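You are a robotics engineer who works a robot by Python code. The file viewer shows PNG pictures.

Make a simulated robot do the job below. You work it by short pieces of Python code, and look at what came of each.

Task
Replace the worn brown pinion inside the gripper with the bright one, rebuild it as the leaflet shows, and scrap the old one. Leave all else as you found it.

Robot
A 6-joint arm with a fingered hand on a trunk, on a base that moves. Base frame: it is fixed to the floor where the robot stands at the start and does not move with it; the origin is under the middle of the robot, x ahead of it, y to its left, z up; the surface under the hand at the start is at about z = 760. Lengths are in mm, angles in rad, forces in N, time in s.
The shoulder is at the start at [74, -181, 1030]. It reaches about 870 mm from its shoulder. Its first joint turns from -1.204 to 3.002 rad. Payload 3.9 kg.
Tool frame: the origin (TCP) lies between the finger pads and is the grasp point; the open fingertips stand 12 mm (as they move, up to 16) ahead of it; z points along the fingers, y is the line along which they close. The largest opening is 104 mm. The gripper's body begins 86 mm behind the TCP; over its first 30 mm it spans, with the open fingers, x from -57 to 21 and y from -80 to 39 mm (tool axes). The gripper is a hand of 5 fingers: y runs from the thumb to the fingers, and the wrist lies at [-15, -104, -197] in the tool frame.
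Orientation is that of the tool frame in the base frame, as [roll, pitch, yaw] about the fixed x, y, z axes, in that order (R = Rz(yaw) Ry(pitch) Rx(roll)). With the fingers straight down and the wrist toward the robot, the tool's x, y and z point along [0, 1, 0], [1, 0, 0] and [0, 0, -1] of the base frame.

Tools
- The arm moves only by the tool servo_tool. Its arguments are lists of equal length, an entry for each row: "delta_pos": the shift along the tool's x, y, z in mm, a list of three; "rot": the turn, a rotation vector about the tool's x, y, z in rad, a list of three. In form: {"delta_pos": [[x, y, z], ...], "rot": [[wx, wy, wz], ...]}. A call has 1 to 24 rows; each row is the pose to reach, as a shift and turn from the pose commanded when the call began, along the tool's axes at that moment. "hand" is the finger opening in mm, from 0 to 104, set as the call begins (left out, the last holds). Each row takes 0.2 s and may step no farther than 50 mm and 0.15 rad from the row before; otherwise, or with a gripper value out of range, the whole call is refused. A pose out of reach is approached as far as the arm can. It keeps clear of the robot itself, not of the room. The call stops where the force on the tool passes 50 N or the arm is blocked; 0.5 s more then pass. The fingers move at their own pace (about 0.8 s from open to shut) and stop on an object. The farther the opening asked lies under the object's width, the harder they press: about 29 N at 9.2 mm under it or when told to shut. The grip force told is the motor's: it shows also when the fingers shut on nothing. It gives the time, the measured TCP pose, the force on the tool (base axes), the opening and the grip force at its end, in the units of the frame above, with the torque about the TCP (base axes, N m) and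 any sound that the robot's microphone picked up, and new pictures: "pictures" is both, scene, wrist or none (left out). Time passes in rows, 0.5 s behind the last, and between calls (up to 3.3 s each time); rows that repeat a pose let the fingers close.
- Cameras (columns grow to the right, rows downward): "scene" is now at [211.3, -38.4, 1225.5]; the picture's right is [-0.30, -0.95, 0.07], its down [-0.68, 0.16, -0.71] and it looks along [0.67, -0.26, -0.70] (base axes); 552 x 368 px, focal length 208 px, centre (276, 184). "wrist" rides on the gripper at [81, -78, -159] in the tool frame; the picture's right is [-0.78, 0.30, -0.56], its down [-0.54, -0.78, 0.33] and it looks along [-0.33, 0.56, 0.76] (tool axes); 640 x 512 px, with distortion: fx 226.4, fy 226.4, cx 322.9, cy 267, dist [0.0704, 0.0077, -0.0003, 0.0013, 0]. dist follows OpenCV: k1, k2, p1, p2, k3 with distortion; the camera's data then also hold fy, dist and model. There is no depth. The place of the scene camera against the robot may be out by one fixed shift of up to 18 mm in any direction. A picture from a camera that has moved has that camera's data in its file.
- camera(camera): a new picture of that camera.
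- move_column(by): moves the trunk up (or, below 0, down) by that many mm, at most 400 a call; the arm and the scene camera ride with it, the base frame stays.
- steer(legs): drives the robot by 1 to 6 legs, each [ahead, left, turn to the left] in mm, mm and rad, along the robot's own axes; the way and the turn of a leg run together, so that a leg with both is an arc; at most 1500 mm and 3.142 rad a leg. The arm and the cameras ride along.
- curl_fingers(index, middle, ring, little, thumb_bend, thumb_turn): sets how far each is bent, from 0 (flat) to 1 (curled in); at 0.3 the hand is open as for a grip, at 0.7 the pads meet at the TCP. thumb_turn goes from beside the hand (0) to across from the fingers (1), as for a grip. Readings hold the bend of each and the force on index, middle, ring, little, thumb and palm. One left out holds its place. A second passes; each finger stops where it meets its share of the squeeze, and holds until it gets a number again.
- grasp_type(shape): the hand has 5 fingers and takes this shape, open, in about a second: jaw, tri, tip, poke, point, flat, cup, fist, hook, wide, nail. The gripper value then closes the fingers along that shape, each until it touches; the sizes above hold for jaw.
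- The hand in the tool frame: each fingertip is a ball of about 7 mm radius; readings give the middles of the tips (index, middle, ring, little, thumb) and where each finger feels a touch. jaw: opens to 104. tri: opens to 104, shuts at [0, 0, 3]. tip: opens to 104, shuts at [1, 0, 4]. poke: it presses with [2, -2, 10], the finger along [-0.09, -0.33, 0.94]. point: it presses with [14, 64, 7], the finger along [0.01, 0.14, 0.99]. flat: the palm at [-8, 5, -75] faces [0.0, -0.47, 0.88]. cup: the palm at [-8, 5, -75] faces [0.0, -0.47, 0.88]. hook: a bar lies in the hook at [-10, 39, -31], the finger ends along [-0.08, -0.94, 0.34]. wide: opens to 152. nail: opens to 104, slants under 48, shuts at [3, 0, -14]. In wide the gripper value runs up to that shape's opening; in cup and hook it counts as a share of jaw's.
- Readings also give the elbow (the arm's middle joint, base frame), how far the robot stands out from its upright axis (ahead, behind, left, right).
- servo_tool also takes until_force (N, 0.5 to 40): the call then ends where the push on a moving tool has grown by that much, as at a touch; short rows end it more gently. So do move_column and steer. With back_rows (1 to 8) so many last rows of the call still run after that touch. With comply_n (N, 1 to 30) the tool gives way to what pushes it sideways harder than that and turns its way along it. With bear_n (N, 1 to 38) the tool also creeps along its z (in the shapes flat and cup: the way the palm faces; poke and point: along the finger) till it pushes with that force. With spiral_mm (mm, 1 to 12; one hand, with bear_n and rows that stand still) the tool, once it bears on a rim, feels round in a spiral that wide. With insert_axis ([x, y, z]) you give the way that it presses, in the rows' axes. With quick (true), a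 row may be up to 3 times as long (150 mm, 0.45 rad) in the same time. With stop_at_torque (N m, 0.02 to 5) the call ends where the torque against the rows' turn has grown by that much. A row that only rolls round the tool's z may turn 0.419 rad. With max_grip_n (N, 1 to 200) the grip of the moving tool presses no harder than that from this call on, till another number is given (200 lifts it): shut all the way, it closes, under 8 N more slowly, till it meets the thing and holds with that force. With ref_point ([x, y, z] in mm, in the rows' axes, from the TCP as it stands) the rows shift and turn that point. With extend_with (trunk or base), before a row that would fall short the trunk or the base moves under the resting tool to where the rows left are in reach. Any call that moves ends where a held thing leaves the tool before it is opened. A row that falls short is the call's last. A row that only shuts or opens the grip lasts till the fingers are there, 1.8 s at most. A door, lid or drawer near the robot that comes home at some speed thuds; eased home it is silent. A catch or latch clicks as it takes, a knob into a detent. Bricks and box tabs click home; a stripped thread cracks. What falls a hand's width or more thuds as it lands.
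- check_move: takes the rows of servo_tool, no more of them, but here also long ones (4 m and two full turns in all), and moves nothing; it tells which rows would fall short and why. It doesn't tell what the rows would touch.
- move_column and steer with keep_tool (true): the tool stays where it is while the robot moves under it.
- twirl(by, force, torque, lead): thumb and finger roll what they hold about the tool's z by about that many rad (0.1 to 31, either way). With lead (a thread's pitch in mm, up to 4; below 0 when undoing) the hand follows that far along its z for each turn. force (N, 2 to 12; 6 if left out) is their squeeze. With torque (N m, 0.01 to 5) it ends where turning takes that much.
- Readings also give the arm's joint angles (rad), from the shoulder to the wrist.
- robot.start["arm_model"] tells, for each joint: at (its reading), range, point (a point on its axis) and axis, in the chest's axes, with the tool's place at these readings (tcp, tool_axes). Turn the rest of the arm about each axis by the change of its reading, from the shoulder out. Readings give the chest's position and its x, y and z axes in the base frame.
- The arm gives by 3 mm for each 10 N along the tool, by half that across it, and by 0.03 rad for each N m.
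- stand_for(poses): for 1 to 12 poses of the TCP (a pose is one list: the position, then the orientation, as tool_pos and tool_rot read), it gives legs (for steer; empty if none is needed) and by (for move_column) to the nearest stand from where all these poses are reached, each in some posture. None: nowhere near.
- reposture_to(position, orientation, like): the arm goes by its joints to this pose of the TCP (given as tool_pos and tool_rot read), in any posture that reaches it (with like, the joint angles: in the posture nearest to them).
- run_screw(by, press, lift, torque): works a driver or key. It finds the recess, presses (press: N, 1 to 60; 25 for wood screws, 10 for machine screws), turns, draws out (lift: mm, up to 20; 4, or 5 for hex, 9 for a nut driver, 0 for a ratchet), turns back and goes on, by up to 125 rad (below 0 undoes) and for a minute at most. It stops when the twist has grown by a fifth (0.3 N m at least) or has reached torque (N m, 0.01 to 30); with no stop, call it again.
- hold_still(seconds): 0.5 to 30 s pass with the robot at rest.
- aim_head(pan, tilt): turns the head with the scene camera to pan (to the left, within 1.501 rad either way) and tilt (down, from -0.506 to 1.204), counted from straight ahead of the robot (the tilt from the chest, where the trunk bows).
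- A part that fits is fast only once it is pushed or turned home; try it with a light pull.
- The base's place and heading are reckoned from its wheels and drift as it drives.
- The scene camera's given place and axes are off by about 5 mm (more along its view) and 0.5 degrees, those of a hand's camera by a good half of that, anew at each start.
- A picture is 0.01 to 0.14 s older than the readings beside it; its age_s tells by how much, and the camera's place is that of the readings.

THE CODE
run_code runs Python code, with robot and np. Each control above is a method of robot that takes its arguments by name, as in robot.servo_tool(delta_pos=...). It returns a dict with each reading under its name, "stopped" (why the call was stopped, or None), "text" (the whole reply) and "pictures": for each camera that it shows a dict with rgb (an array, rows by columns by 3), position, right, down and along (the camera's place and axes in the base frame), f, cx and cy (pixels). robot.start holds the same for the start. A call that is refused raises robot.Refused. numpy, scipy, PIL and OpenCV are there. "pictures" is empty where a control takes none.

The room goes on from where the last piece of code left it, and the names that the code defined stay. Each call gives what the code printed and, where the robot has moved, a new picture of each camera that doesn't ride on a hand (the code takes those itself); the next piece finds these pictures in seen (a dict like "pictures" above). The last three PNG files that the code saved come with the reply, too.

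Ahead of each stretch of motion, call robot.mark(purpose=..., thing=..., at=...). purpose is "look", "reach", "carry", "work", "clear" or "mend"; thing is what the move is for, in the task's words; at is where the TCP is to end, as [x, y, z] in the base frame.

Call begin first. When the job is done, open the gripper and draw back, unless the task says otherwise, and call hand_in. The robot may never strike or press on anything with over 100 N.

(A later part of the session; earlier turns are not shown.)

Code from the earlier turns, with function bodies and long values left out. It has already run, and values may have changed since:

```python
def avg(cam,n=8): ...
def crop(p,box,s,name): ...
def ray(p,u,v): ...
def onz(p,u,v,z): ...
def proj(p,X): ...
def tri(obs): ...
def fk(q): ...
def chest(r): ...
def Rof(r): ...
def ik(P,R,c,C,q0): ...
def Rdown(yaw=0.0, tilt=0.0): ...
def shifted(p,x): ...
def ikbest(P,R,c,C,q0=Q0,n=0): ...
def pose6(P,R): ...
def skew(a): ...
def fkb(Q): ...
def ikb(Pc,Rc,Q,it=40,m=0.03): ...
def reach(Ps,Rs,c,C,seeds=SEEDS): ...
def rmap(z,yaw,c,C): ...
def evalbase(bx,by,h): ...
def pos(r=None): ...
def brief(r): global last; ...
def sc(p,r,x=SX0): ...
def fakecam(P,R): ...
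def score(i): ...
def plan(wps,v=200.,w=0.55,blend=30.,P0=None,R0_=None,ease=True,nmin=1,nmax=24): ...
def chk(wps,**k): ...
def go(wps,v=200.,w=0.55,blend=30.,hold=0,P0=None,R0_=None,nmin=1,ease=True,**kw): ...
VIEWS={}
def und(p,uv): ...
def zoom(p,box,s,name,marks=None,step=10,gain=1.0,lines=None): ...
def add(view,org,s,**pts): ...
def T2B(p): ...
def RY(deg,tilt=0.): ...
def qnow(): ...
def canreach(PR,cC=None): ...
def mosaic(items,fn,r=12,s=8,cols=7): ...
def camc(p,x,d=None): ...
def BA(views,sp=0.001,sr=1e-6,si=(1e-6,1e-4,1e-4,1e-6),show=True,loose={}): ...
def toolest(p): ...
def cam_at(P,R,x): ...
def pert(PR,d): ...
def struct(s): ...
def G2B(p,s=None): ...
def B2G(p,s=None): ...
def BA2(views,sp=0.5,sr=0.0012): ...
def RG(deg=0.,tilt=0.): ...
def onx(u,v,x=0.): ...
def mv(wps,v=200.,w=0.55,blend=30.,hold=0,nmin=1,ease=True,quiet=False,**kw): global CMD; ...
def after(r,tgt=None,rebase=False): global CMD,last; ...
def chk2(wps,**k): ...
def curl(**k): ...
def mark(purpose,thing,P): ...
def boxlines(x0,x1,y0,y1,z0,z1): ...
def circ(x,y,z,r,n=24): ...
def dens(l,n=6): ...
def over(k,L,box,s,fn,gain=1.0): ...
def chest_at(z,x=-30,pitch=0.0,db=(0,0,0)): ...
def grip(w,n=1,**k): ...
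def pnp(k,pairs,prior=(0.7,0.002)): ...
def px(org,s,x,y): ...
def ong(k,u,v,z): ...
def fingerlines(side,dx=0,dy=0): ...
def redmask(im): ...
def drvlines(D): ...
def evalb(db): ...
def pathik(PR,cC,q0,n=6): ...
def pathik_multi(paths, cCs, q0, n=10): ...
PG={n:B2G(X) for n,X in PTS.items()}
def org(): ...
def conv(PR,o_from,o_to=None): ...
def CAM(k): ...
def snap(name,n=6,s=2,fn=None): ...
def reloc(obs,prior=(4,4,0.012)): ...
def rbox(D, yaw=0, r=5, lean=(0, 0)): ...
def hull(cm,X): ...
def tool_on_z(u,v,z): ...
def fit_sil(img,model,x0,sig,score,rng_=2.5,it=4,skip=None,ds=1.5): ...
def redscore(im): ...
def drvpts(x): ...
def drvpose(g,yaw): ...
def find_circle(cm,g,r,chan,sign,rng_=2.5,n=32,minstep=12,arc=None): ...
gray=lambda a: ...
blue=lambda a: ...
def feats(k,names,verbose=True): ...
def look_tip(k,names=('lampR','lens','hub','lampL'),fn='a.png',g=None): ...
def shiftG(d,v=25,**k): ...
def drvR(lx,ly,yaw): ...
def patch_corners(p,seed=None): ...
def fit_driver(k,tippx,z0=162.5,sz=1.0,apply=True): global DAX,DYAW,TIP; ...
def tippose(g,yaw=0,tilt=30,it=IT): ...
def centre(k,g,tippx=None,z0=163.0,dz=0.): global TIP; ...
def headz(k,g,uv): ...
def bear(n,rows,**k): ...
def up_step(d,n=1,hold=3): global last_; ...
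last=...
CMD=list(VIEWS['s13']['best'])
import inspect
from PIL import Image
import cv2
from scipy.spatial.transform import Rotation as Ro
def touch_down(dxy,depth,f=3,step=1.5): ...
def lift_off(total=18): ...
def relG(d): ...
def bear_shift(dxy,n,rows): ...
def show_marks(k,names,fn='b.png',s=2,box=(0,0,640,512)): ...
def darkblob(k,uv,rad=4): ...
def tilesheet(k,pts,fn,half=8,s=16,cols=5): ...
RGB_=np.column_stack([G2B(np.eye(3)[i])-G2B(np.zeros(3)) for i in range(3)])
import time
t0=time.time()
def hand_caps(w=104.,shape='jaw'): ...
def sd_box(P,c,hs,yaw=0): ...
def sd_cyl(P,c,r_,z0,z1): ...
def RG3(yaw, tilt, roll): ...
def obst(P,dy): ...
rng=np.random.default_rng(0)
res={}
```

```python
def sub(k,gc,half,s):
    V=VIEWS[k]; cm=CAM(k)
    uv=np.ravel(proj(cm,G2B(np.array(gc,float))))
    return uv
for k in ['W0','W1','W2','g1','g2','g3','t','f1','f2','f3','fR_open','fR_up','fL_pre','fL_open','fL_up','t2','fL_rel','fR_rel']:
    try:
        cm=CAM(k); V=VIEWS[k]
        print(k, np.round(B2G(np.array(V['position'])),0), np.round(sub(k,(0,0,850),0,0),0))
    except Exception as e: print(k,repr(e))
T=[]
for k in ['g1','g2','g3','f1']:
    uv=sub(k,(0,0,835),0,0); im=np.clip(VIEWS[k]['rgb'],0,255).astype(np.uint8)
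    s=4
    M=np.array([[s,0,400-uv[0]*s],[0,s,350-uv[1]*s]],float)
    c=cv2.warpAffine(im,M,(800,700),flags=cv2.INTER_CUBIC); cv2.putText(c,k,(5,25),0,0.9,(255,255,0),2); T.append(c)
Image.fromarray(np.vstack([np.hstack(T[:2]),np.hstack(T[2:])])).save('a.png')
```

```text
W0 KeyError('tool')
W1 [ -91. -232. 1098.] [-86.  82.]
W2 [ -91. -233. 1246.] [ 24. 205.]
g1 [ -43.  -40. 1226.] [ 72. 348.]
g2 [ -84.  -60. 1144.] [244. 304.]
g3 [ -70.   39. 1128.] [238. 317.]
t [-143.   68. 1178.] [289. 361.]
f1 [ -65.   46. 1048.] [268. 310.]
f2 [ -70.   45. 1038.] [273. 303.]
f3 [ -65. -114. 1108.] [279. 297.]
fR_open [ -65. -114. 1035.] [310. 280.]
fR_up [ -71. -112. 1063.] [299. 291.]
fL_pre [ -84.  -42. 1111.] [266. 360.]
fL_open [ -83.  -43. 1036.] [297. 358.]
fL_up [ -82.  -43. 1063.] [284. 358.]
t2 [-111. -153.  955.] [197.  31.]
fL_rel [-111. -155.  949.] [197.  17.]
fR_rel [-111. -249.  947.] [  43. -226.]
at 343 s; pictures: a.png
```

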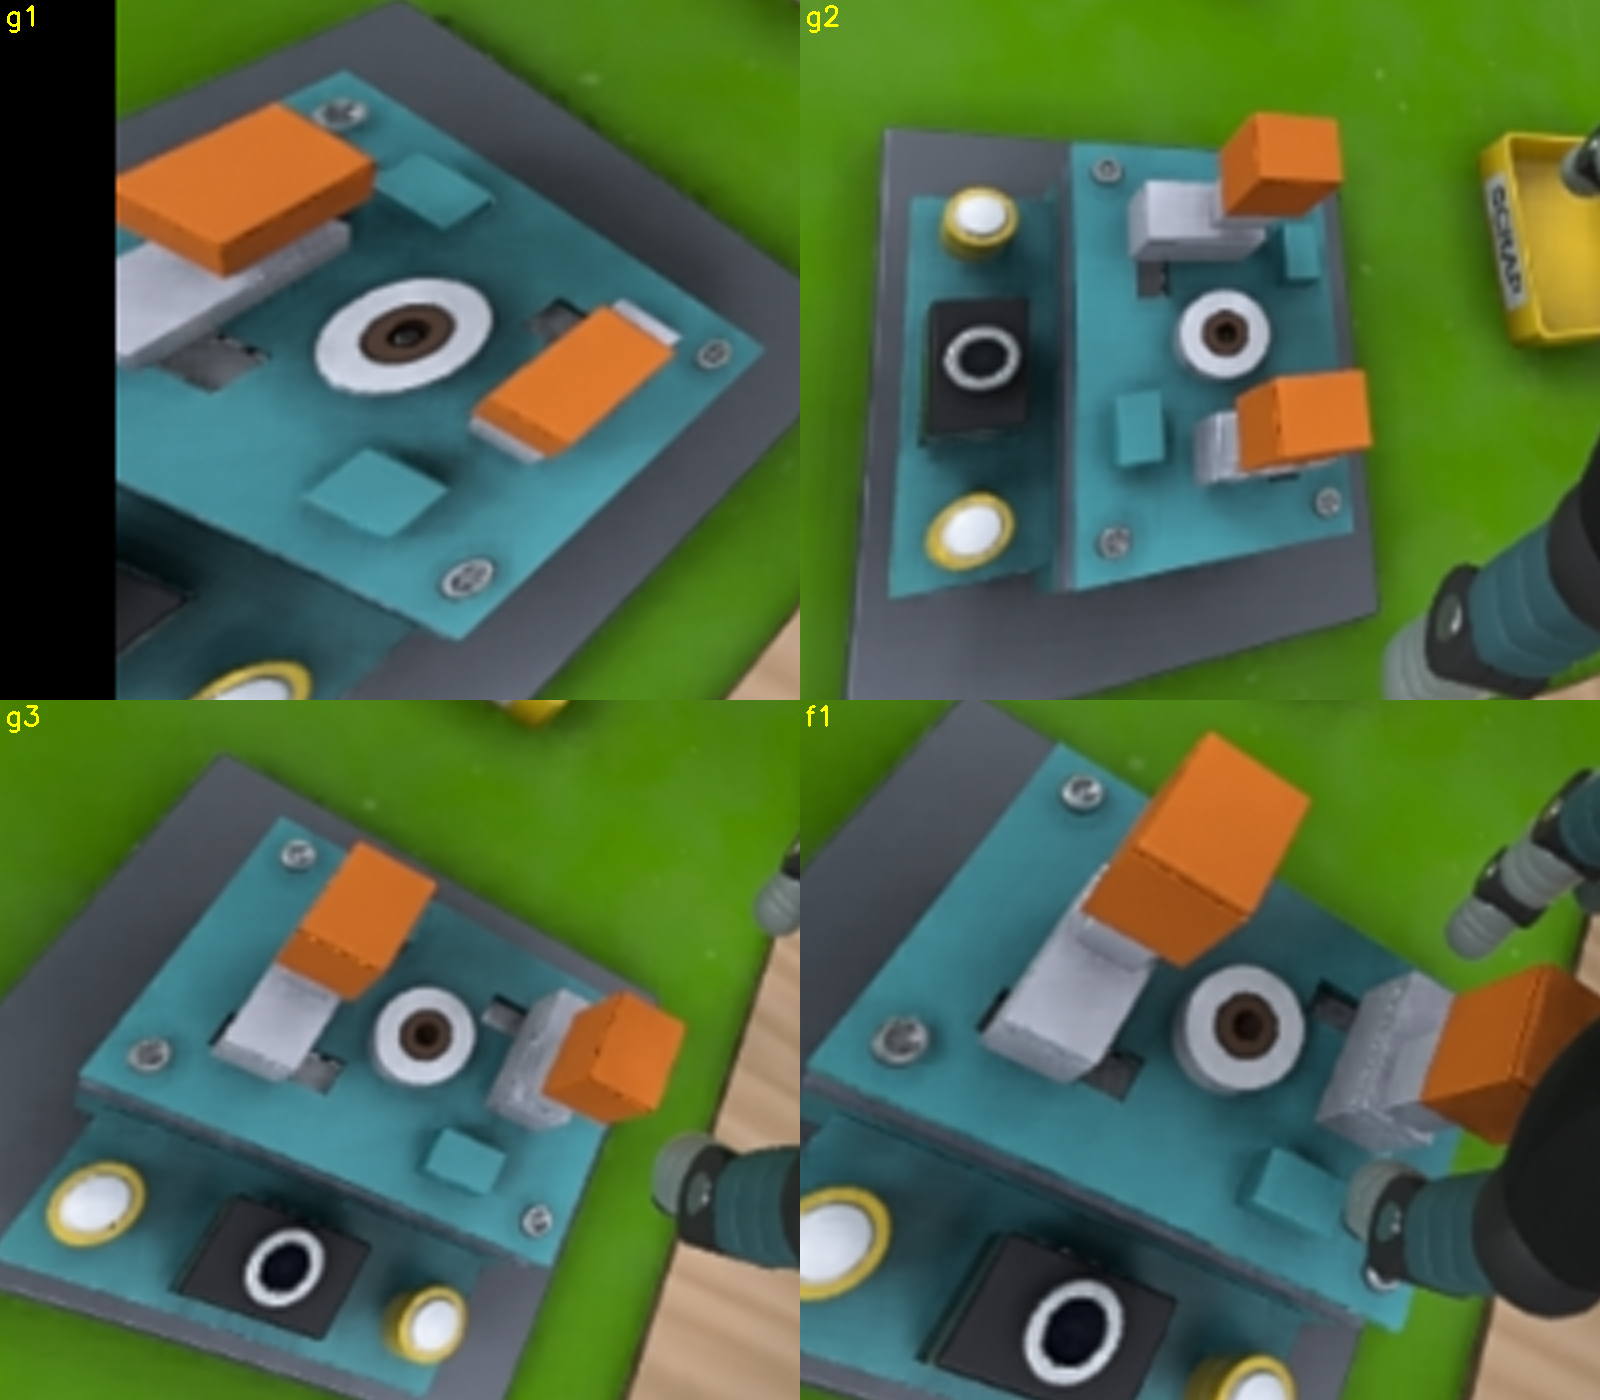

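```python
def rect(k,o,ex,ey,nx,ny,s=6,gain=1.3,cm=None,im=None):
    # picture of the plane o+ex*a+ey*b, a in nx, b in ny (b up)
    cm=cm or CAM(k); im=VIEWS[k]['rgb'] if im is None else im
    a=np.arange(nx[0],nx[1],1/s); b=np.arange(ny[1],ny[0],-1/s)
    A,Bm=np.meshgrid(a,b)
    P=np.array(o,float)+A[...,None]*np.array(ex,float)+Bm[...,None]*np.array(ey,float)
    Pb=P.reshape(-1,3)@RGB_.T+G2B(np.zeros(3))
    uv=np.array(proj(cm,Pb)).reshape(A.shape+(2,)).astype(np.float32)
    c=cv2.remap(np.clip(im.astype(np.float32)*gain,0,255),uv[...,0],uv[...,1],cv2.INTER_CUBIC)
    c=np.clip(c,0,255).astype(np.uint8).copy()
    for t in range(int(np.ceil(ny[0]/5)*5),int(ny[1]),5):
        y=int((ny[1]-t)*s); cv2.line(c,(0,y),(12,y),(255,255,0),1); 
        if t%10==0: cv2.putText(c,str(t),(14,y+4),0,0.4,(255,255,0),1)
    for t in range(int(np.ceil(nx[0]/10)*10),int(nx[1]),10):
        x=int((t-nx[0])*s); cv2.line(c,(x,0),(x,8),(255,255,0),1); cv2.putText(c,str(t),(x-8,20),0,0.35,(255,255,0),1)
    return c
T=[rect(k,(-40,0,0),(0,-1,0),(0,0,1),(-80,80),(800,875),s=5,gain=1.6) for k in ['t2','fL_open','t']]
T2=[rect(k,(0,-65,0),(1,0,0),(0,0,1),(-100,60),(800,875),s=5,gain=1.6) for k in ['t2','fL_rel','fR_open']]
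Image.fromarray(np.hstack([np.vstack(T),np.vstack(T2)])).save('a.png')
sc=seen['scene']['rgb']
Image.fromarray(cv2.resize(sc[285:368,240:335],None,fx=10,fy=10,interpolation=cv2.INTER_CUBIC)).save('b.png')
zoom(VIEWS['t2'],(60,0,330,200),5,'c.png',gain=1.4,step=20)
```

```text
at 343 s; pictures: a.png, b.png, c.png
```

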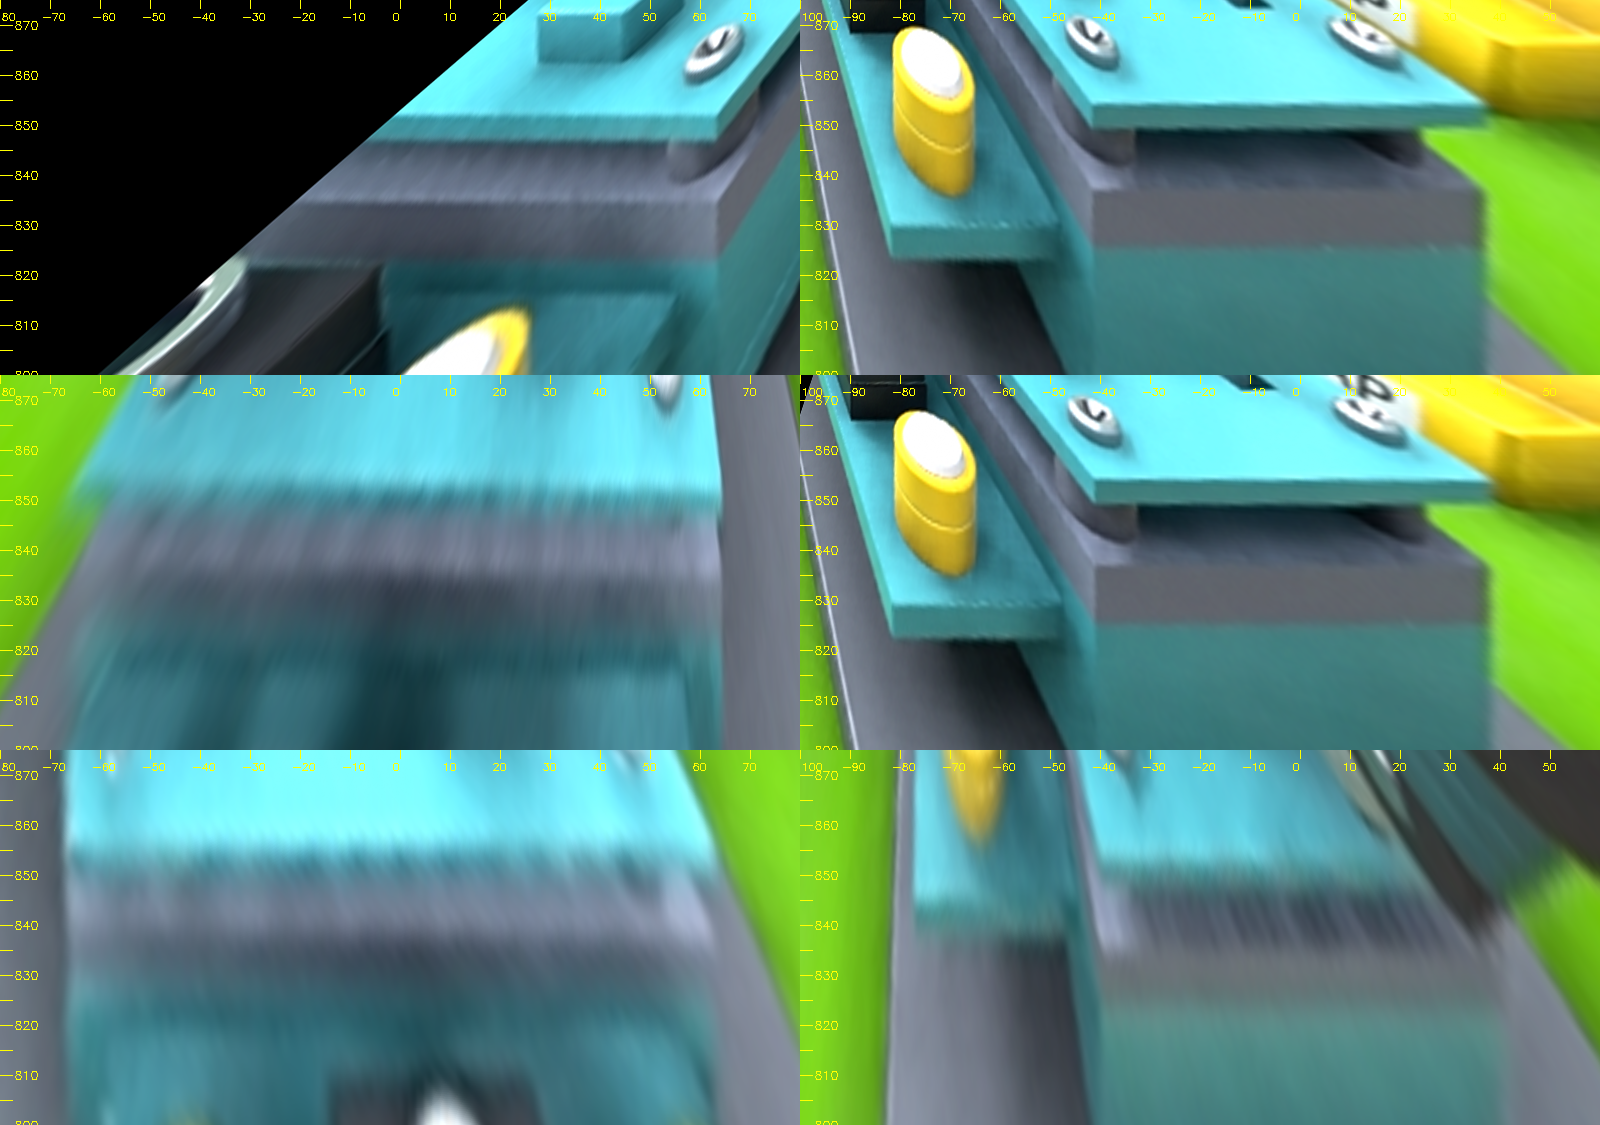

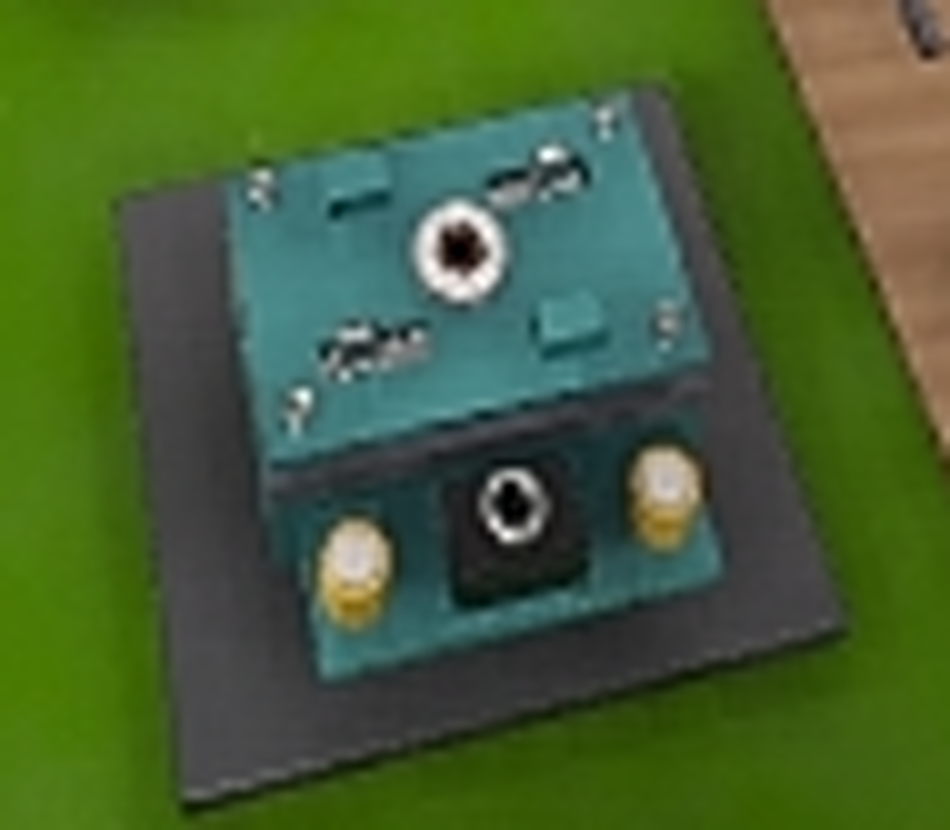

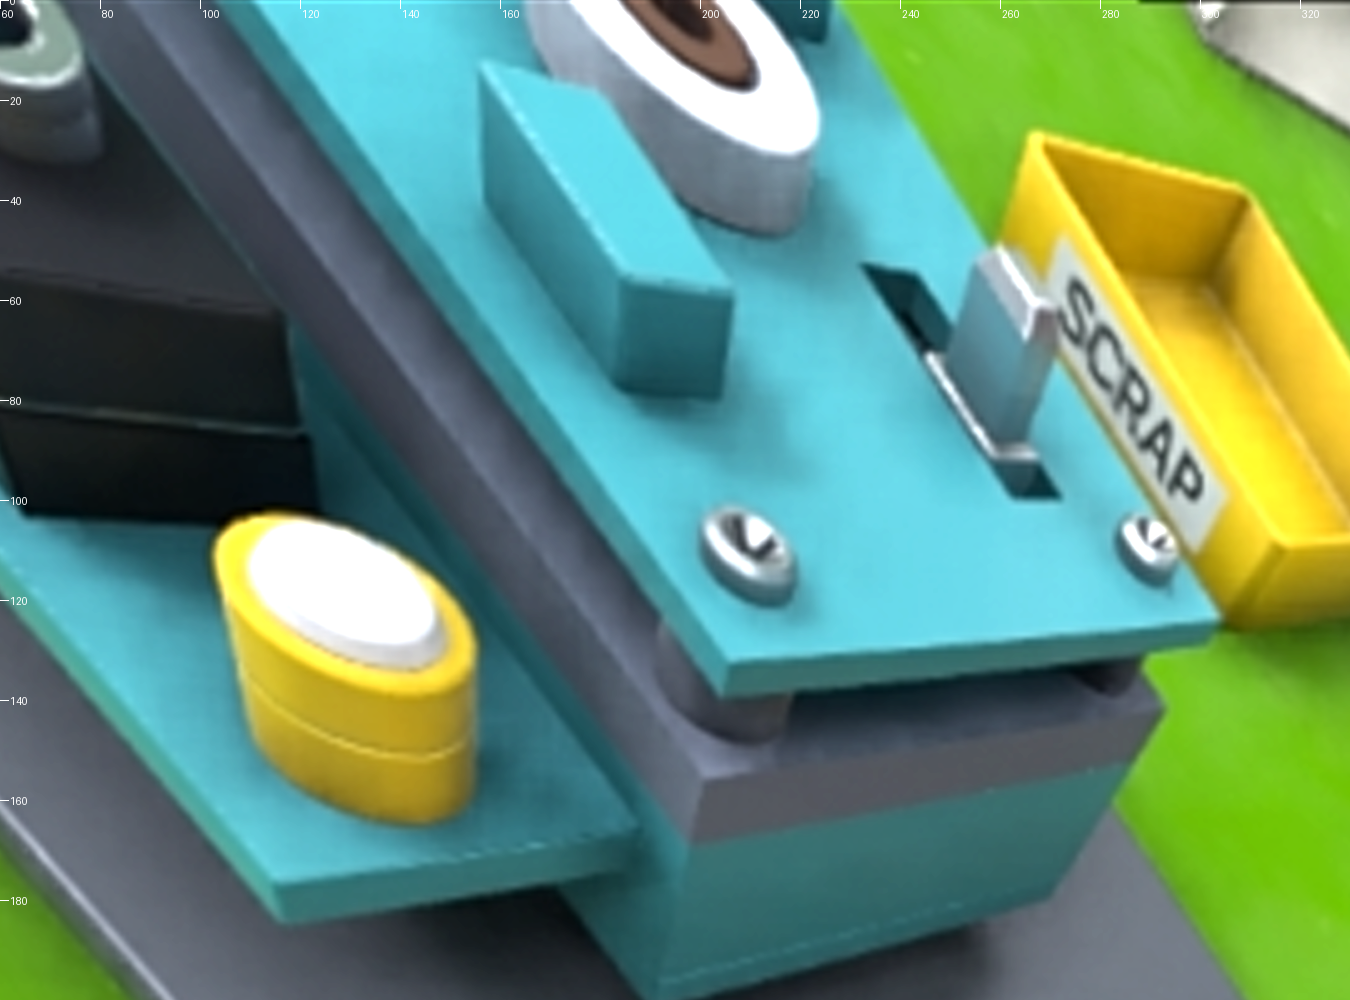

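```python
for k in ['fR_open','fR_grip','fL_open','f1','f2','g2','fR_rel']:
    print(k,np.round(VIEWS[k]['tips'],1).tolist())
hd=np.array([np.cos(-0.102),np.sin(-0.102),0]); lf=np.array([-hd[1],hd[0],0])
import io,contextlib
def chkq(wps):
    b=io.StringIO()
    with contextlib.redirect_stdout(b): ok=chk2(wps)
    return ok,b.getvalue().split('\n')[0][:230]
def PO(g,yaw=0,off=(0,0,0),tilt=0):
    return (G2B(np.array(g,float))-off[0]*hd-off[1]*lf-np.array([0,0,off[2]]),RG(yaw,tilt))
for off in [(0,0,0),(-75,0,0),(-150,0,0),(-75,0,-100),(-150,0,-100),(-75,100,0),(0,100,0)]:
    print(off)
    print('   cover',chkq([PO((100,-200,1000),0,off),PO((0,22,920),0,off),PO((0,22,852),0,off)]))
    print('   rails',chkq([PO((119,-224,900),0,off),PO((119,-224,778),0,off)]))
    print('   newp ',chkq([PO((-76,-364,900),0,off),PO((-76,-364,788),0,off)]))
```

```text
fR_open [[9.5, 23.7, 3.8], [-8.8, 23.9, 4.4], [-25.0, -6.5, -54.9], [-36.4, -7.8, -61.8], [-0.3, -25.0, 2.5]]
fR_grip [[8.2, 12.2, 3.9], [-7.4, 13.0, 2.4], [-25.1, -7.7, -58.5], [-35.2, -7.7, -65.5], [0.2, -13.9, 2.9]]
fL_open [[7.9, 22.1, 4.2], [-9.0, 21.8, 3.8], [-24.3, -7.4, -55.0], [-37.3, -9.7, -61.8], [0.5, -22.5, 2.9]]
f1 [[0.1, 31.4, 4.6], [-10.8, 66.2, 3.0], [-27.4, 61.4, -0.2], [-41.7, 45.1, -15.8], [-0.4, -32.5, 2.8]]
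f2 [[10.0, 25.5, 8.3], [-10.8, 66.2, 3.0], [-28.5, 65.8, -1.9], [-44.8, 60.8, -21.8], [2.3, -18.4, 6.3]]
g2 [[1.1, 57.6, 2.6], [-9.2, -2.9, -42.7], [-24.9, -6.8, -49.6], [-37.4, -9.1, -55.9], [-0.2, -59.1, 2.1]]
fR_rel [[9.5, 24.9, 5.3], [-8.4, 24.8, 4.4], [-25.3, -7.3, -56.3], [-35.8, -7.7, -63.2], [0.1, -26.3, 2.7]]
(0, 0, 0)
   cover (False, "14 rows: would fall short: row 10, 11, 12, 13, 14 (row 10: the arm would meet the robot's body; short by 20.0 mm and 0.0 rad; no clear posture reaches the last pose from here; it does with the base 0.0 mm ahead and 100.0 to the le")
   rails (True, '')
   newp  (False, "12 rows: would fall short: row 6, 7, 8, 9, 10, 11, 12 (row 6: the arm can't take that pose from this posture; short by 17.0 mm and 0.0 rad; another posture of the arm reaches the last pose; with extend_with the robot looks for a p")
(-75, 0, 0)
   cover (False, "13 rows: would fall short: row 10, 11, 12, 13 (row 10: the arm would meet the robot's body; short by 27.0 mm and 0.0 rad; no clear posture reaches the last pose from here; it does with the base 0.0 mm ahead and 100.0 to the left; ")
   rails (True, '')
   newp  (False, "11 rows: would fall short: row 7, 8 (row 7: the arm can't take that pose from this posture; short by 20.0 mm and 0.017 rad; another posture of the arm reaches the last pose; with extend_with the robot looks for a place from which ")
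(-150, 0, 0)
   cover (False, "13 rows: would fall short: row 11, 12, 13 (row 11: the arm would meet the robot's body; short by 31.0 mm and 0.0 rad; no clear posture reaches the last pose from here; it does with the base 71.0 mm ahead and 71.0 to the left; it d")
   rails (False, '7 rows: would fall short: row 6, 7 (row 6: the arm is stretched; short by 19.0 mm and 0.0 rad; the last pose is in reach with the trunk moved by -100.0 mm; with extend_with the robot looks for a place from which the rows are in re')
   newp  (True, '')
(-75, 0, -100)
   cover (False, "15 rows: would fall short: row 12, 13, 14, 15 (row 12: the arm would meet the robot's body; short by 25.0 mm and 0.0 rad; no clear posture reaches the last pose from here; it does with the base 0.0 mm ahead and 100.0 to the left; ")
   rails (True, '')
   newp  (False, "11 rows: would fall short: row 6, 7, 8, 9, 10, 11 (row 6: the arm can't take that pose from this posture; short by 34.0 mm and 0.017 rad; the last pose is in reach with the trunk moved by 50.0 mm; with extend_with the robot looks ")
(-150, 0, -100)
   cover (False, "15 rows: would fall short: row 13, 14, 15 (row 13: the arm would meet the robot's body; short by 23.0 mm and 0.0 rad; no clear posture reaches the last pose from here; it does with the base 71.0 mm ahead and 71.0 to the left; it d")
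   rails (True, '')
   newp  (True, '')
(-75, 100, 0)
   cover (True, '')
   rails (True, '')
   newp  (True, '')
(0, 100, 0)
   cover (True, '')
   rails (True, '')
   newp  (False, "13 rows: would fall short: row 7, 8, 9, 10, 11, 12 (row 7: the arm can't take that pose from this posture; short by 26.0 mm and 0.0 rad; another posture of the arm reaches the last pose; with extend_with the robot looks for a plac")
at 343 s; pictures: scene
```

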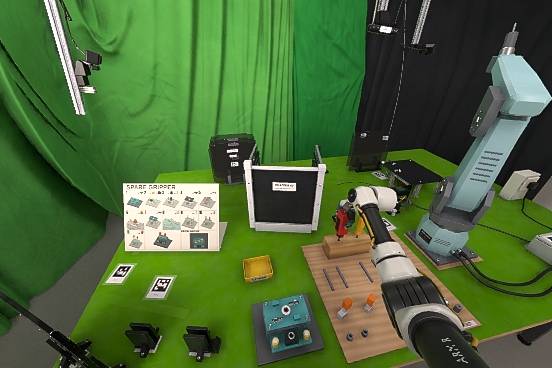

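```python
# bin position from stored views
def binfit():
    out=[]
    for (a,b) in [((266.5,236.8),(0,0))]: pass
for n,uv in {'NL':(266.3,237.0),'FL':(296.3,227.5),'FR':(318.0,265.5),'NR':(289.5,280.5)}.items():
    print(n,[np.round(ong('fr5',uv[0],uv[1],z),0) for z in (790,800)])
def DP(g,yaw,off):
    P,R=drvpose(np.array(g,float),yaw)
    return (P-off[0]*hd-off[1]*lf-np.array([0,0,off[2]]),R)
for off in [(-75,100,0),(-95,110,0),(-95,135,0),(-115,110,0)]:
    print(off)
    S=PO((100,-200,1000),0,off)
    for nm_,w_ in [('cover',[S,PO((0,22,920),0,off),PO((0,32,845),-3,off)]),
                   ('rails',[PO((119,-224,900),0,off),PO((125,-224,772),0,off)]),
                   ('newp',[S,PO((-76,-364,900),10,off),PO((-76,-364,785),10,off)]),
                   ('pin',[S,PO((0,0,920),10,off),PO((0,0,850),10,off),PO((0,0,850),45,off)]),
                   ('screws',[S,DP((31,-55,880),35,off),DP((31,-55,850),35,off),DP((31,55,850),35,off),DP((-31,55,850),35,off),DP((-31,-55,850),35,off)]),
                   ('fing90',[S,PO((0,-33,930),90,off),PO((6,-33,872),90,off),PO((-6,36,872),90,off)]),
                   ('fing25',[S,PO((-10,-288,900),25,off),PO((-10,-288,785),25,off),PO((-10,-195,785),25,off)]),
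                   ('bin',[S,PO((180,65,920),30,off),PO((180,65,790),30,off)])]:
        ok,t=chkq(w_); print('   ',nm_,ok,t[:150])
```

```text
NL [array([174., 110., 790.]), array([168., 107., 800.])]
FL [array([261., 113., 790.]), array([252., 110., 800.])]
FR [array([263.,   8., 790.]), array([254.,   7., 800.])]
NR [array([173.,   5., 790.]), array([167.,   3., 800.])]
(-75, 100, 0)
    cover True 
    rails False 6 rows: would fall short: row 6 (row 6: the arm is stretched; short by 15.0 mm and 0.0 rad; the last pose is in reach with the trunk moved by -100.0 m
    newp True 
    pin True 
    screws True 
    fing90 True 
    fing25 True 
    bin False 14 rows: would fall short: row 14 (row 14: the arm is stretched; short by 4.0 mm and 0.0 rad; the last pose is in reach with the trunk moved by -100.0
(-95, 110, 0)
    cover True 
    rails False 6 rows: would fall short: row 4, 5, 6 (row 4: the arm is stretched; short by 4.0 mm and 0.0 rad; the last pose is in reach with the trunk moved by -15
    newp True 
    pin True 
    screws True 
    fing90 True 
    fing25 True 
    bin False 14 rows: would fall short: row 13, 14 (row 13: the arm is stretched; short by 31.0 mm and 0.0 rad; the last pose is in reach with the trunk moved by -
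(-95, 135, 0)
    cover True 
    rails False 6 rows: would fall short: row 4, 5, 6 (row 4: the arm is stretched; short by 30.0 mm and 0.0 rad; the last pose is in reach with the trunk moved by -2
    newp False 13 rows: would fall short: row 13 (row 13: the arm is stretched; short by 5.0 mm and 0.0 rad; the last pose is in reach with the trunk moved by -100.0
    pin True 
    screws True 
    fing90 True 
    fing25 True 
    bin False 14 rows: would fall short: row 12, 13, 14 (row 12: the arm is stretched; short by 3.0 mm and 0.0 rad; the last pose is in reach with the trunk moved b
(-115, 110, 0)
    cover True 
    rails False 6 rows: would fall short: row 3, 4, 5, 6 (row 3: the arm is stretched; short by 5.0 mm and 0.0 rad; the last pose is in reach with the trunk moved by 
    newp True 
    pin True 
    screws True 
    fing90 True 
    fing25 True 
    bin False 14 rows: would fall short: row 11, 12, 13, 14 (row 11: the arm is stretched; short by 5.0 mm and 0.0 rad; the last pose is in reach with the trunk mov
at 343 s; pictures: scene
```

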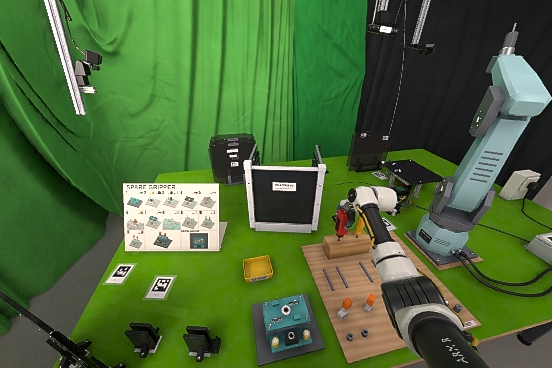

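```python
for off in [(-45,85,0),(-45,95,-50),(-70,100,-100),(-50,70,0),(-60,80,-60)]:
    print(off)
    S=PO((100,-200,1000),0,off)
    for nm_,w_ in [('cover',[S,PO((0,22,920),0,off),PO((0,32,845),-3,off)]),
                   ('rails',[PO((119,-224,900),0,off),PO((135,-224,768),0,off)]),
                   ('newp',[S,PO((-76,-364,900),10,off),PO((-76,-364,785),10,off)]),
                   ('pin',[S,PO((0,0,920),10,off),PO((0,0,850),10,off),PO((0,0,850),45,off)]),
                   ('screws',[S,DP((31,-55,880),35,off),DP((31,-55,850),35,off),DP((31,55,850),35,off),DP((-31,55,850),35,off),DP((-31,-55,850),35,off)]),
                   ('fing90',[S,PO((0,-33,930),90,off),PO((6,-33,872),90,off),PO((-6,36,872),90,off)]),
                   ('fing25',[S,PO((-10,-288,900),25,off),PO((-10,-288,785),25,off),PO((-10,-195,785),25,off)]),
                   ('bin',[S,PO((210,58,920),30,off),PO((210,58,790),30,off)])]:
        ok,t=chkq(w_); print('   ',nm_,ok,t[:150])
```

```text
(-45, 85, 0)
    cover False 12 rows: would fall short: row 11, 12 (row 11: the arm would meet the robot's body; short by 23.0 mm and 0.017 rad; the last pose is in reach with the
    rails True 
    newp False 14 rows: would fall short: row 8, 9, 10, 11, 12 (row 8: the arm can't take that pose from this posture; short by 38.0 mm and 0.017 rad; another postur
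    pin True 
    screws True 
    fing90 True 
    fing25 True 
    bin True 
(-45, 95, -50)
    cover True 
    rails True 
    newp False 14 rows: would fall short: row 7, 8, 9, 10, 11, 12, 13, 14 (row 7: the arm can't take that pose from this posture; short by 21.0 mm and 0.017 rad; ano
    pin True 
    screws False 18 rows: would fall short: row 17, 18 (row 17: the arm can't take that pose from this posture; short by 8.0 mm and 0.0 rad; the last pose is in reach 
    fing90 True 
    fing25 True 
    bin True 
(-70, 100, -100)
    cover True 
    rails True 
    newp False 15 rows: would fall short: row 9, 10, 11, 12, 13, 14, 15 (row 9: the arm can't take that pose from this posture; short by 38.0 mm and 0.017 rad; anoth
    pin True 
    screws True 
    fing90 True 
    fing25 True 
    bin True 
(-50, 70, 0)
    cover False 12 rows: would fall short: row 10, 11, 12 (row 10: the arm would meet the robot's body; short by 7.0 mm and 0.0 rad; no clear posture reaches the last
    rails True 
    newp False 14 rows: would fall short: row 8, 9, 10, 11, 12 (row 8: the arm can't take that pose from this posture; short by 31.0 mm and 0.017 rad; another postur
    pin True 
    screws True 
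    fing90 True 
    fing25 True 
    bin False 15 rows: would fall short: row 15 (row 15: the arm is stretched; short by 7.0 mm and 0.0 rad; the last pose is in reach with the trunk moved by -100.0
(-60, 80, -60)
    cover False 13 rows: would fall short: row 13 (row 13: the arm would meet the robot's body; short by 20.0 mm and 0.017 rad; the last pose is in reach with the tru
    rails True 
    newp False 14 rows: would fall short: row 8, 9, 10, 11, 12, 13, 14 (row 8: the arm can't take that pose from this posture; short by 41.0 mm and 0.035 rad; anothe
    pin True 
    screws True 
    fing90 True 
    fing25 True 
    bin True
at 343 s; pictures: scene
```

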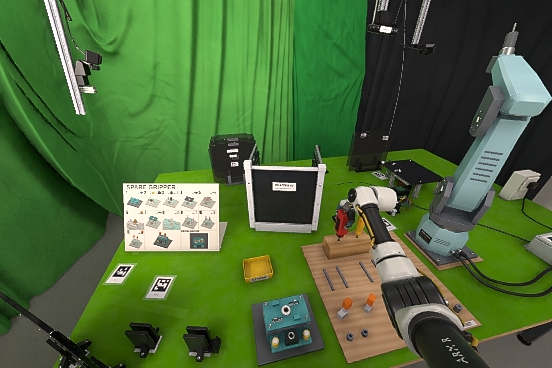

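```python
for off in [(-80,108,-70),(-90,110,-100),(-80,108,-40)]:
    print(off)
    S=PO((100,-200,950),0,off)
    L=[('cover',[S,PO((0,22,920),0,off),PO((0,35,845),-4,off)]),
       ('rails',[PO((119,-224,900),0,off),PO((135,-224,768),0,off)]),
       ('screws',[S,DP((31,-55,880),35,off),DP((31,-55,850),35,off),DP((31,55,850),35,off),DP((-31,55,850),35,off),DP((-31,-55,850),35,off)]),
       ('bin',[S,PO((210,58,920),30,off),PO((210,58,785),30,off)])]
    for y in (-20,0,20):
        L.append(('newp%d'%y,[S,PO((0,0,900),10,off),PO((-70,-130,895),y/2,off),PO((-80,-364,850),y,off),PO((-76,-364,785),y,off)]))
    for nm_,w_ in L:
        ok,t=chkq(w_); print('   ',nm_,ok,t[:150])
```

```text
(-80, 108, -70)
    cover True 
    rails True 
    screws True 
    bin False 14 rows: would fall short: row 13, 14 (row 13: the arm is stretched; short by 3.0 mm and 0.0 rad; the last pose is in reach with the trunk moved by -1
    newp-20 False 21 rows: would fall short: row 13, 14, 15, 16, 17, 18, 19, 20, 21 (row 13: the arm can't take that pose from this posture; short by 9.0 mm and 0.017 r
    newp0 False 21 rows: would fall short: row 13, 14, 15, 16, 17, 18, 19, 20, 21 (row 13: the arm can't take that pose from this posture; short by 24.0 mm and 0.017 
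    newp20 False 21 rows: would fall short: row 13, 14, 15, 16, 17, 18, 19, 20, 21 (row 13: the arm can't take that pose from this posture; short by 33.0 mm and 0.017 
(-90, 110, -100)
    cover True 
    rails True 
    screws True 
    bin False 15 rows: would fall short: row 15 (row 15: the arm is stretched; short by 17.0 mm and 0.0 rad; the last pose is in reach with the trunk moved by -150.
    newp-20 False 21 rows: would fall short: row 13, 14, 15, 16, 17, 18, 19, 20, 21 (row 13: the arm can't take that pose from this posture; short by 9.0 mm and 0.017 r
    newp0 False 21 rows: would fall short: row 13, 14, 15, 16, 17, 18, 19, 20, 21 (row 13: the arm can't take that pose from this posture; short by 22.0 mm and 0.017 
    newp20 False 21 rows: would fall short: row 13, 14, 15, 16, 17, 18, 19, 20, 21 (row 13: the arm can't take that pose from this posture; short by 30.0 mm and 0.0 ra
(-80, 108, -40)
    cover True 
    rails False 6 rows: would fall short: row 6 (row 6: the arm is stretched; short by 11.0 mm and 0.0 rad; the last pose is in reach with the trunk moved by -100.0 m
    screws True 
    bin False 14 rows: would fall short: row 13, 14 (row 13: the arm is stretched; short by 33.0 mm and 0.0 rad; the last pose is in reach with the trunk moved by -
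    newp-20 False 20 rows: would fall short: row 14, 15, 16, 17, 18, 19 (row 14: the arm can't take that pose from this posture; short by 41.0 mm and 0.035 rad; another
    newp0 False 20 rows: would fall short: row 13, 14, 15, 16, 17, 18, 19, 20 (row 13: the arm can't take that pose from this posture; short by 30.0 mm and 0.0 rad; a
    newp20 False 20 rows: would fall short: row 12, 13, 14, 15, 16, 17, 18, 19, 20 (row 12: the arm can't take that pose from this posture; short by 4.0 mm and 0.0 rad
at 343 s; pictures: scene
```

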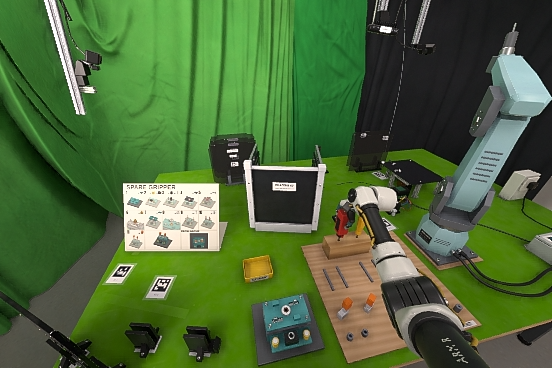

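```python
for off in [(-80,108,-70),(-75,108,-55)]:
    print(off)
    S=PO((100,-200,950),0,off)
    L=[('rails',[PO((119,-224,900),0,off),PO((130,-224,770),0,off)])]
    for y in (-40,-20,0,20,45):
        L.append(('newp%d'%y,[S,PO((0,0,900),10,off),PO((20,-150,895),y/2,off),PO((0,-330,880),y,off),PO((-76,-364,830),y,off),PO((-76,-364,783),y,off)]))
    for nm_,w_ in L:
        ok,t=chkq(w_); print('   ',nm_,ok,t[:150])
```

```text
(-80, 108, -70)
    rails True 
    newp-40 True 
    newp-20 True 
    newp0 True 
    newp20 True 
    newp45 False 22 rows: would fall short: row 22 (row 22: the arm is stretched; short by 5.0 mm and 0.0 rad; the last pose is in reach with the trunk moved by -150.0
(-75, 108, -55)
    rails True 
    newp-40 True 
    newp-20 True 
    newp0 True 
    newp20 True 
    newp45 False 21 rows: would fall short: row 21 (row 21: the arm is stretched; short by 10.0 mm and 0.0 rad; the last pose is in reach with the trunk moved by -150.
at 343 s; pictures: scene
```

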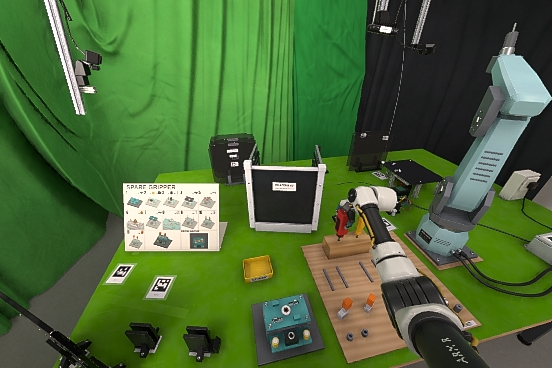

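```python
OFF=(-75,108,-80)
mark('clear','electric driver',pos()+[0,0,90])
grip(76,3)
snap('r4',n=4)
tgt=PO((0,22,935),0,OFF)
wp=[(relG([0,0,85]),CMD[1].copy()),(relG([-30,30,92]),RG(3)),tgt]
ok,t=chkq(wp); print(ok,t)
if ok:
    mark('reach','cover',G2B(np.array([0,22,935.])))
    mv(wp,v=260,blend=20)
zoom(VIEWS['r4'],(200,220,440,400),4,'a.png',step=20)
```

```text
t344.1 G[ 235.  -295.   935.9] err [-1.1 -1.8 -0.9] [-2. -2. -1.] F[-0.1  0.2 -0.3] M[0.01 0.   0.04] w74.6 gf0.1 ff[0.0, 0.0, 0.0, 0.0, 0.1, 0.0]
   extra: {'mean force': [0.0, -0.04, -0.06]}
   tips [6.3, 44.6, 3.8] [-11.0, 44.5, 3.4] [0.0, -45.8, 3.8]
True 
t346.8 G[  84.6  -79.4 1012.8] err [-0.6 -1.3 -2.2] [-2. -4.  3.] F[ 0.1 -0.6 -0.4] M[-0.02  0.03  0.  ] w74.6 gf0.0 ff[0.1, 0.0, 0.0, 0.1, 0.0, 0.0]
at 347 s; pictures: scene, a.png
```

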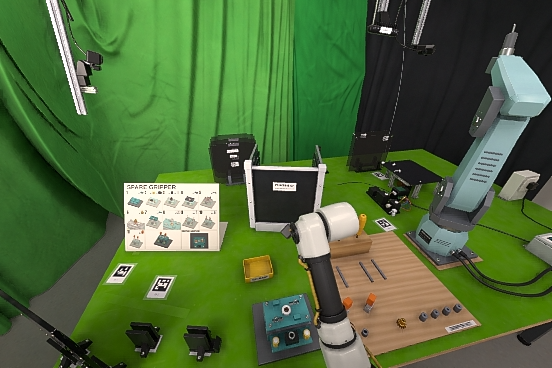

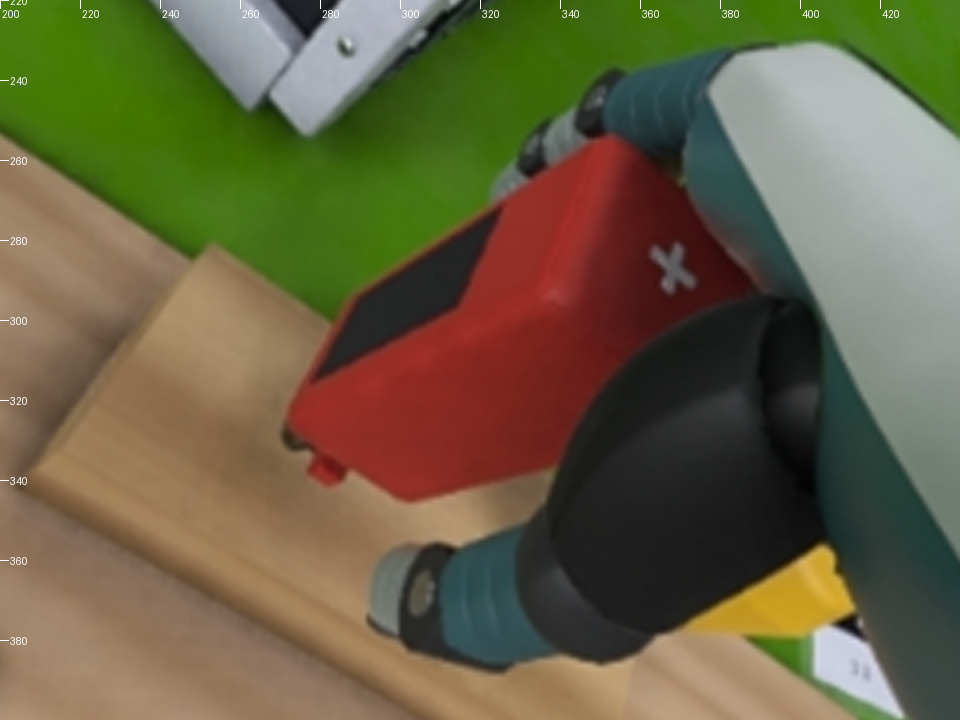

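```python
r=robot.steer(legs=[[-75,108,0]]); after(r,None,rebase=True)
r=robot.move_column(by=-80); after(r,None,rebase=True)
r=robot.grasp_type(shape='tri'); after(r,None,rebase=True)
print(r['fingertips'], r['chest position'] if 'chest position' in r else '', r['text'].split('robot x, y, heading')[1][:30])
snap('c1',n=10)
ob=feats('c1',('lampL','lampR','lens','hub'))
print(ob)
Image.fromarray(np.clip(VIEWS['c1']['rgb'],0,255).astype(np.uint8)).resize((1280,1024),Image.BICUBIC).save('b.png')
```

```text
t348.9 G[5.000e-01 2.140e+01 1.013e+03] F[-0.4 -0.2  0.2] M[-0.01  0.02 -0.03] w74.6 gf0.1 ff[0.1, 0.1, 0.1, 0.0, 0.0, 0.0]
t350.5 G[  1.8  20.8 933.4] F[-0.7 -0.2  0.1] M[0.01 0.   0.01] w74.6 gf0.0 ff[0.0, 0.0, 0.0, 0.1, 0.1, 0.1]
t351.4 G[  1.1  19.5 931.8] F[ 0.  -0.5  0.6] M[-0.02 -0.01  0.02] w103.0 gf0.1 ff[0.0, 0.1, 0.1, 0.1, 0.1, 0.0]
[[9.3, 57.8, 2.5], [-9.0, 59.0, 3.7], [-24.4, -6.8, -52.6], [-37.7, -8.3, -56.3], [0.3, -59.5, 1.9]] [290.1, 252.8, 1218.6] : [307.6, 249.0, -0.097]
stand
   c1 lampL (array([-0.71, -1.65]), np.float64(6.03), 0.15, 32)
   c1 lampR (array([-0.32, -1.26]), np.float64(6.15), 0.16, 32)
   c1 lens (array([-0.26, -1.89]), np.float64(5.68), 0.12, 32)
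   c1 hub (array([-0.95, -0.74]), np.float64(7.29), 0.11, 32)
[(array([-62.20427037,  44.74529123, 839.38419694]), array([228.29771118, 376.06391158])), (array([-62.20427037, -44.74529123, 839.38419694]), array([303.23649699, 408.11862573])), (array([-62.20427037,   0.        , 847.05336698]), array([271.44544679, 392.97877776])), (array([  0.        ,   0.        , 862.23391436]), array([300.43460385, 332.91861994]))]
at 351 s; pictures: scene, b.png
```

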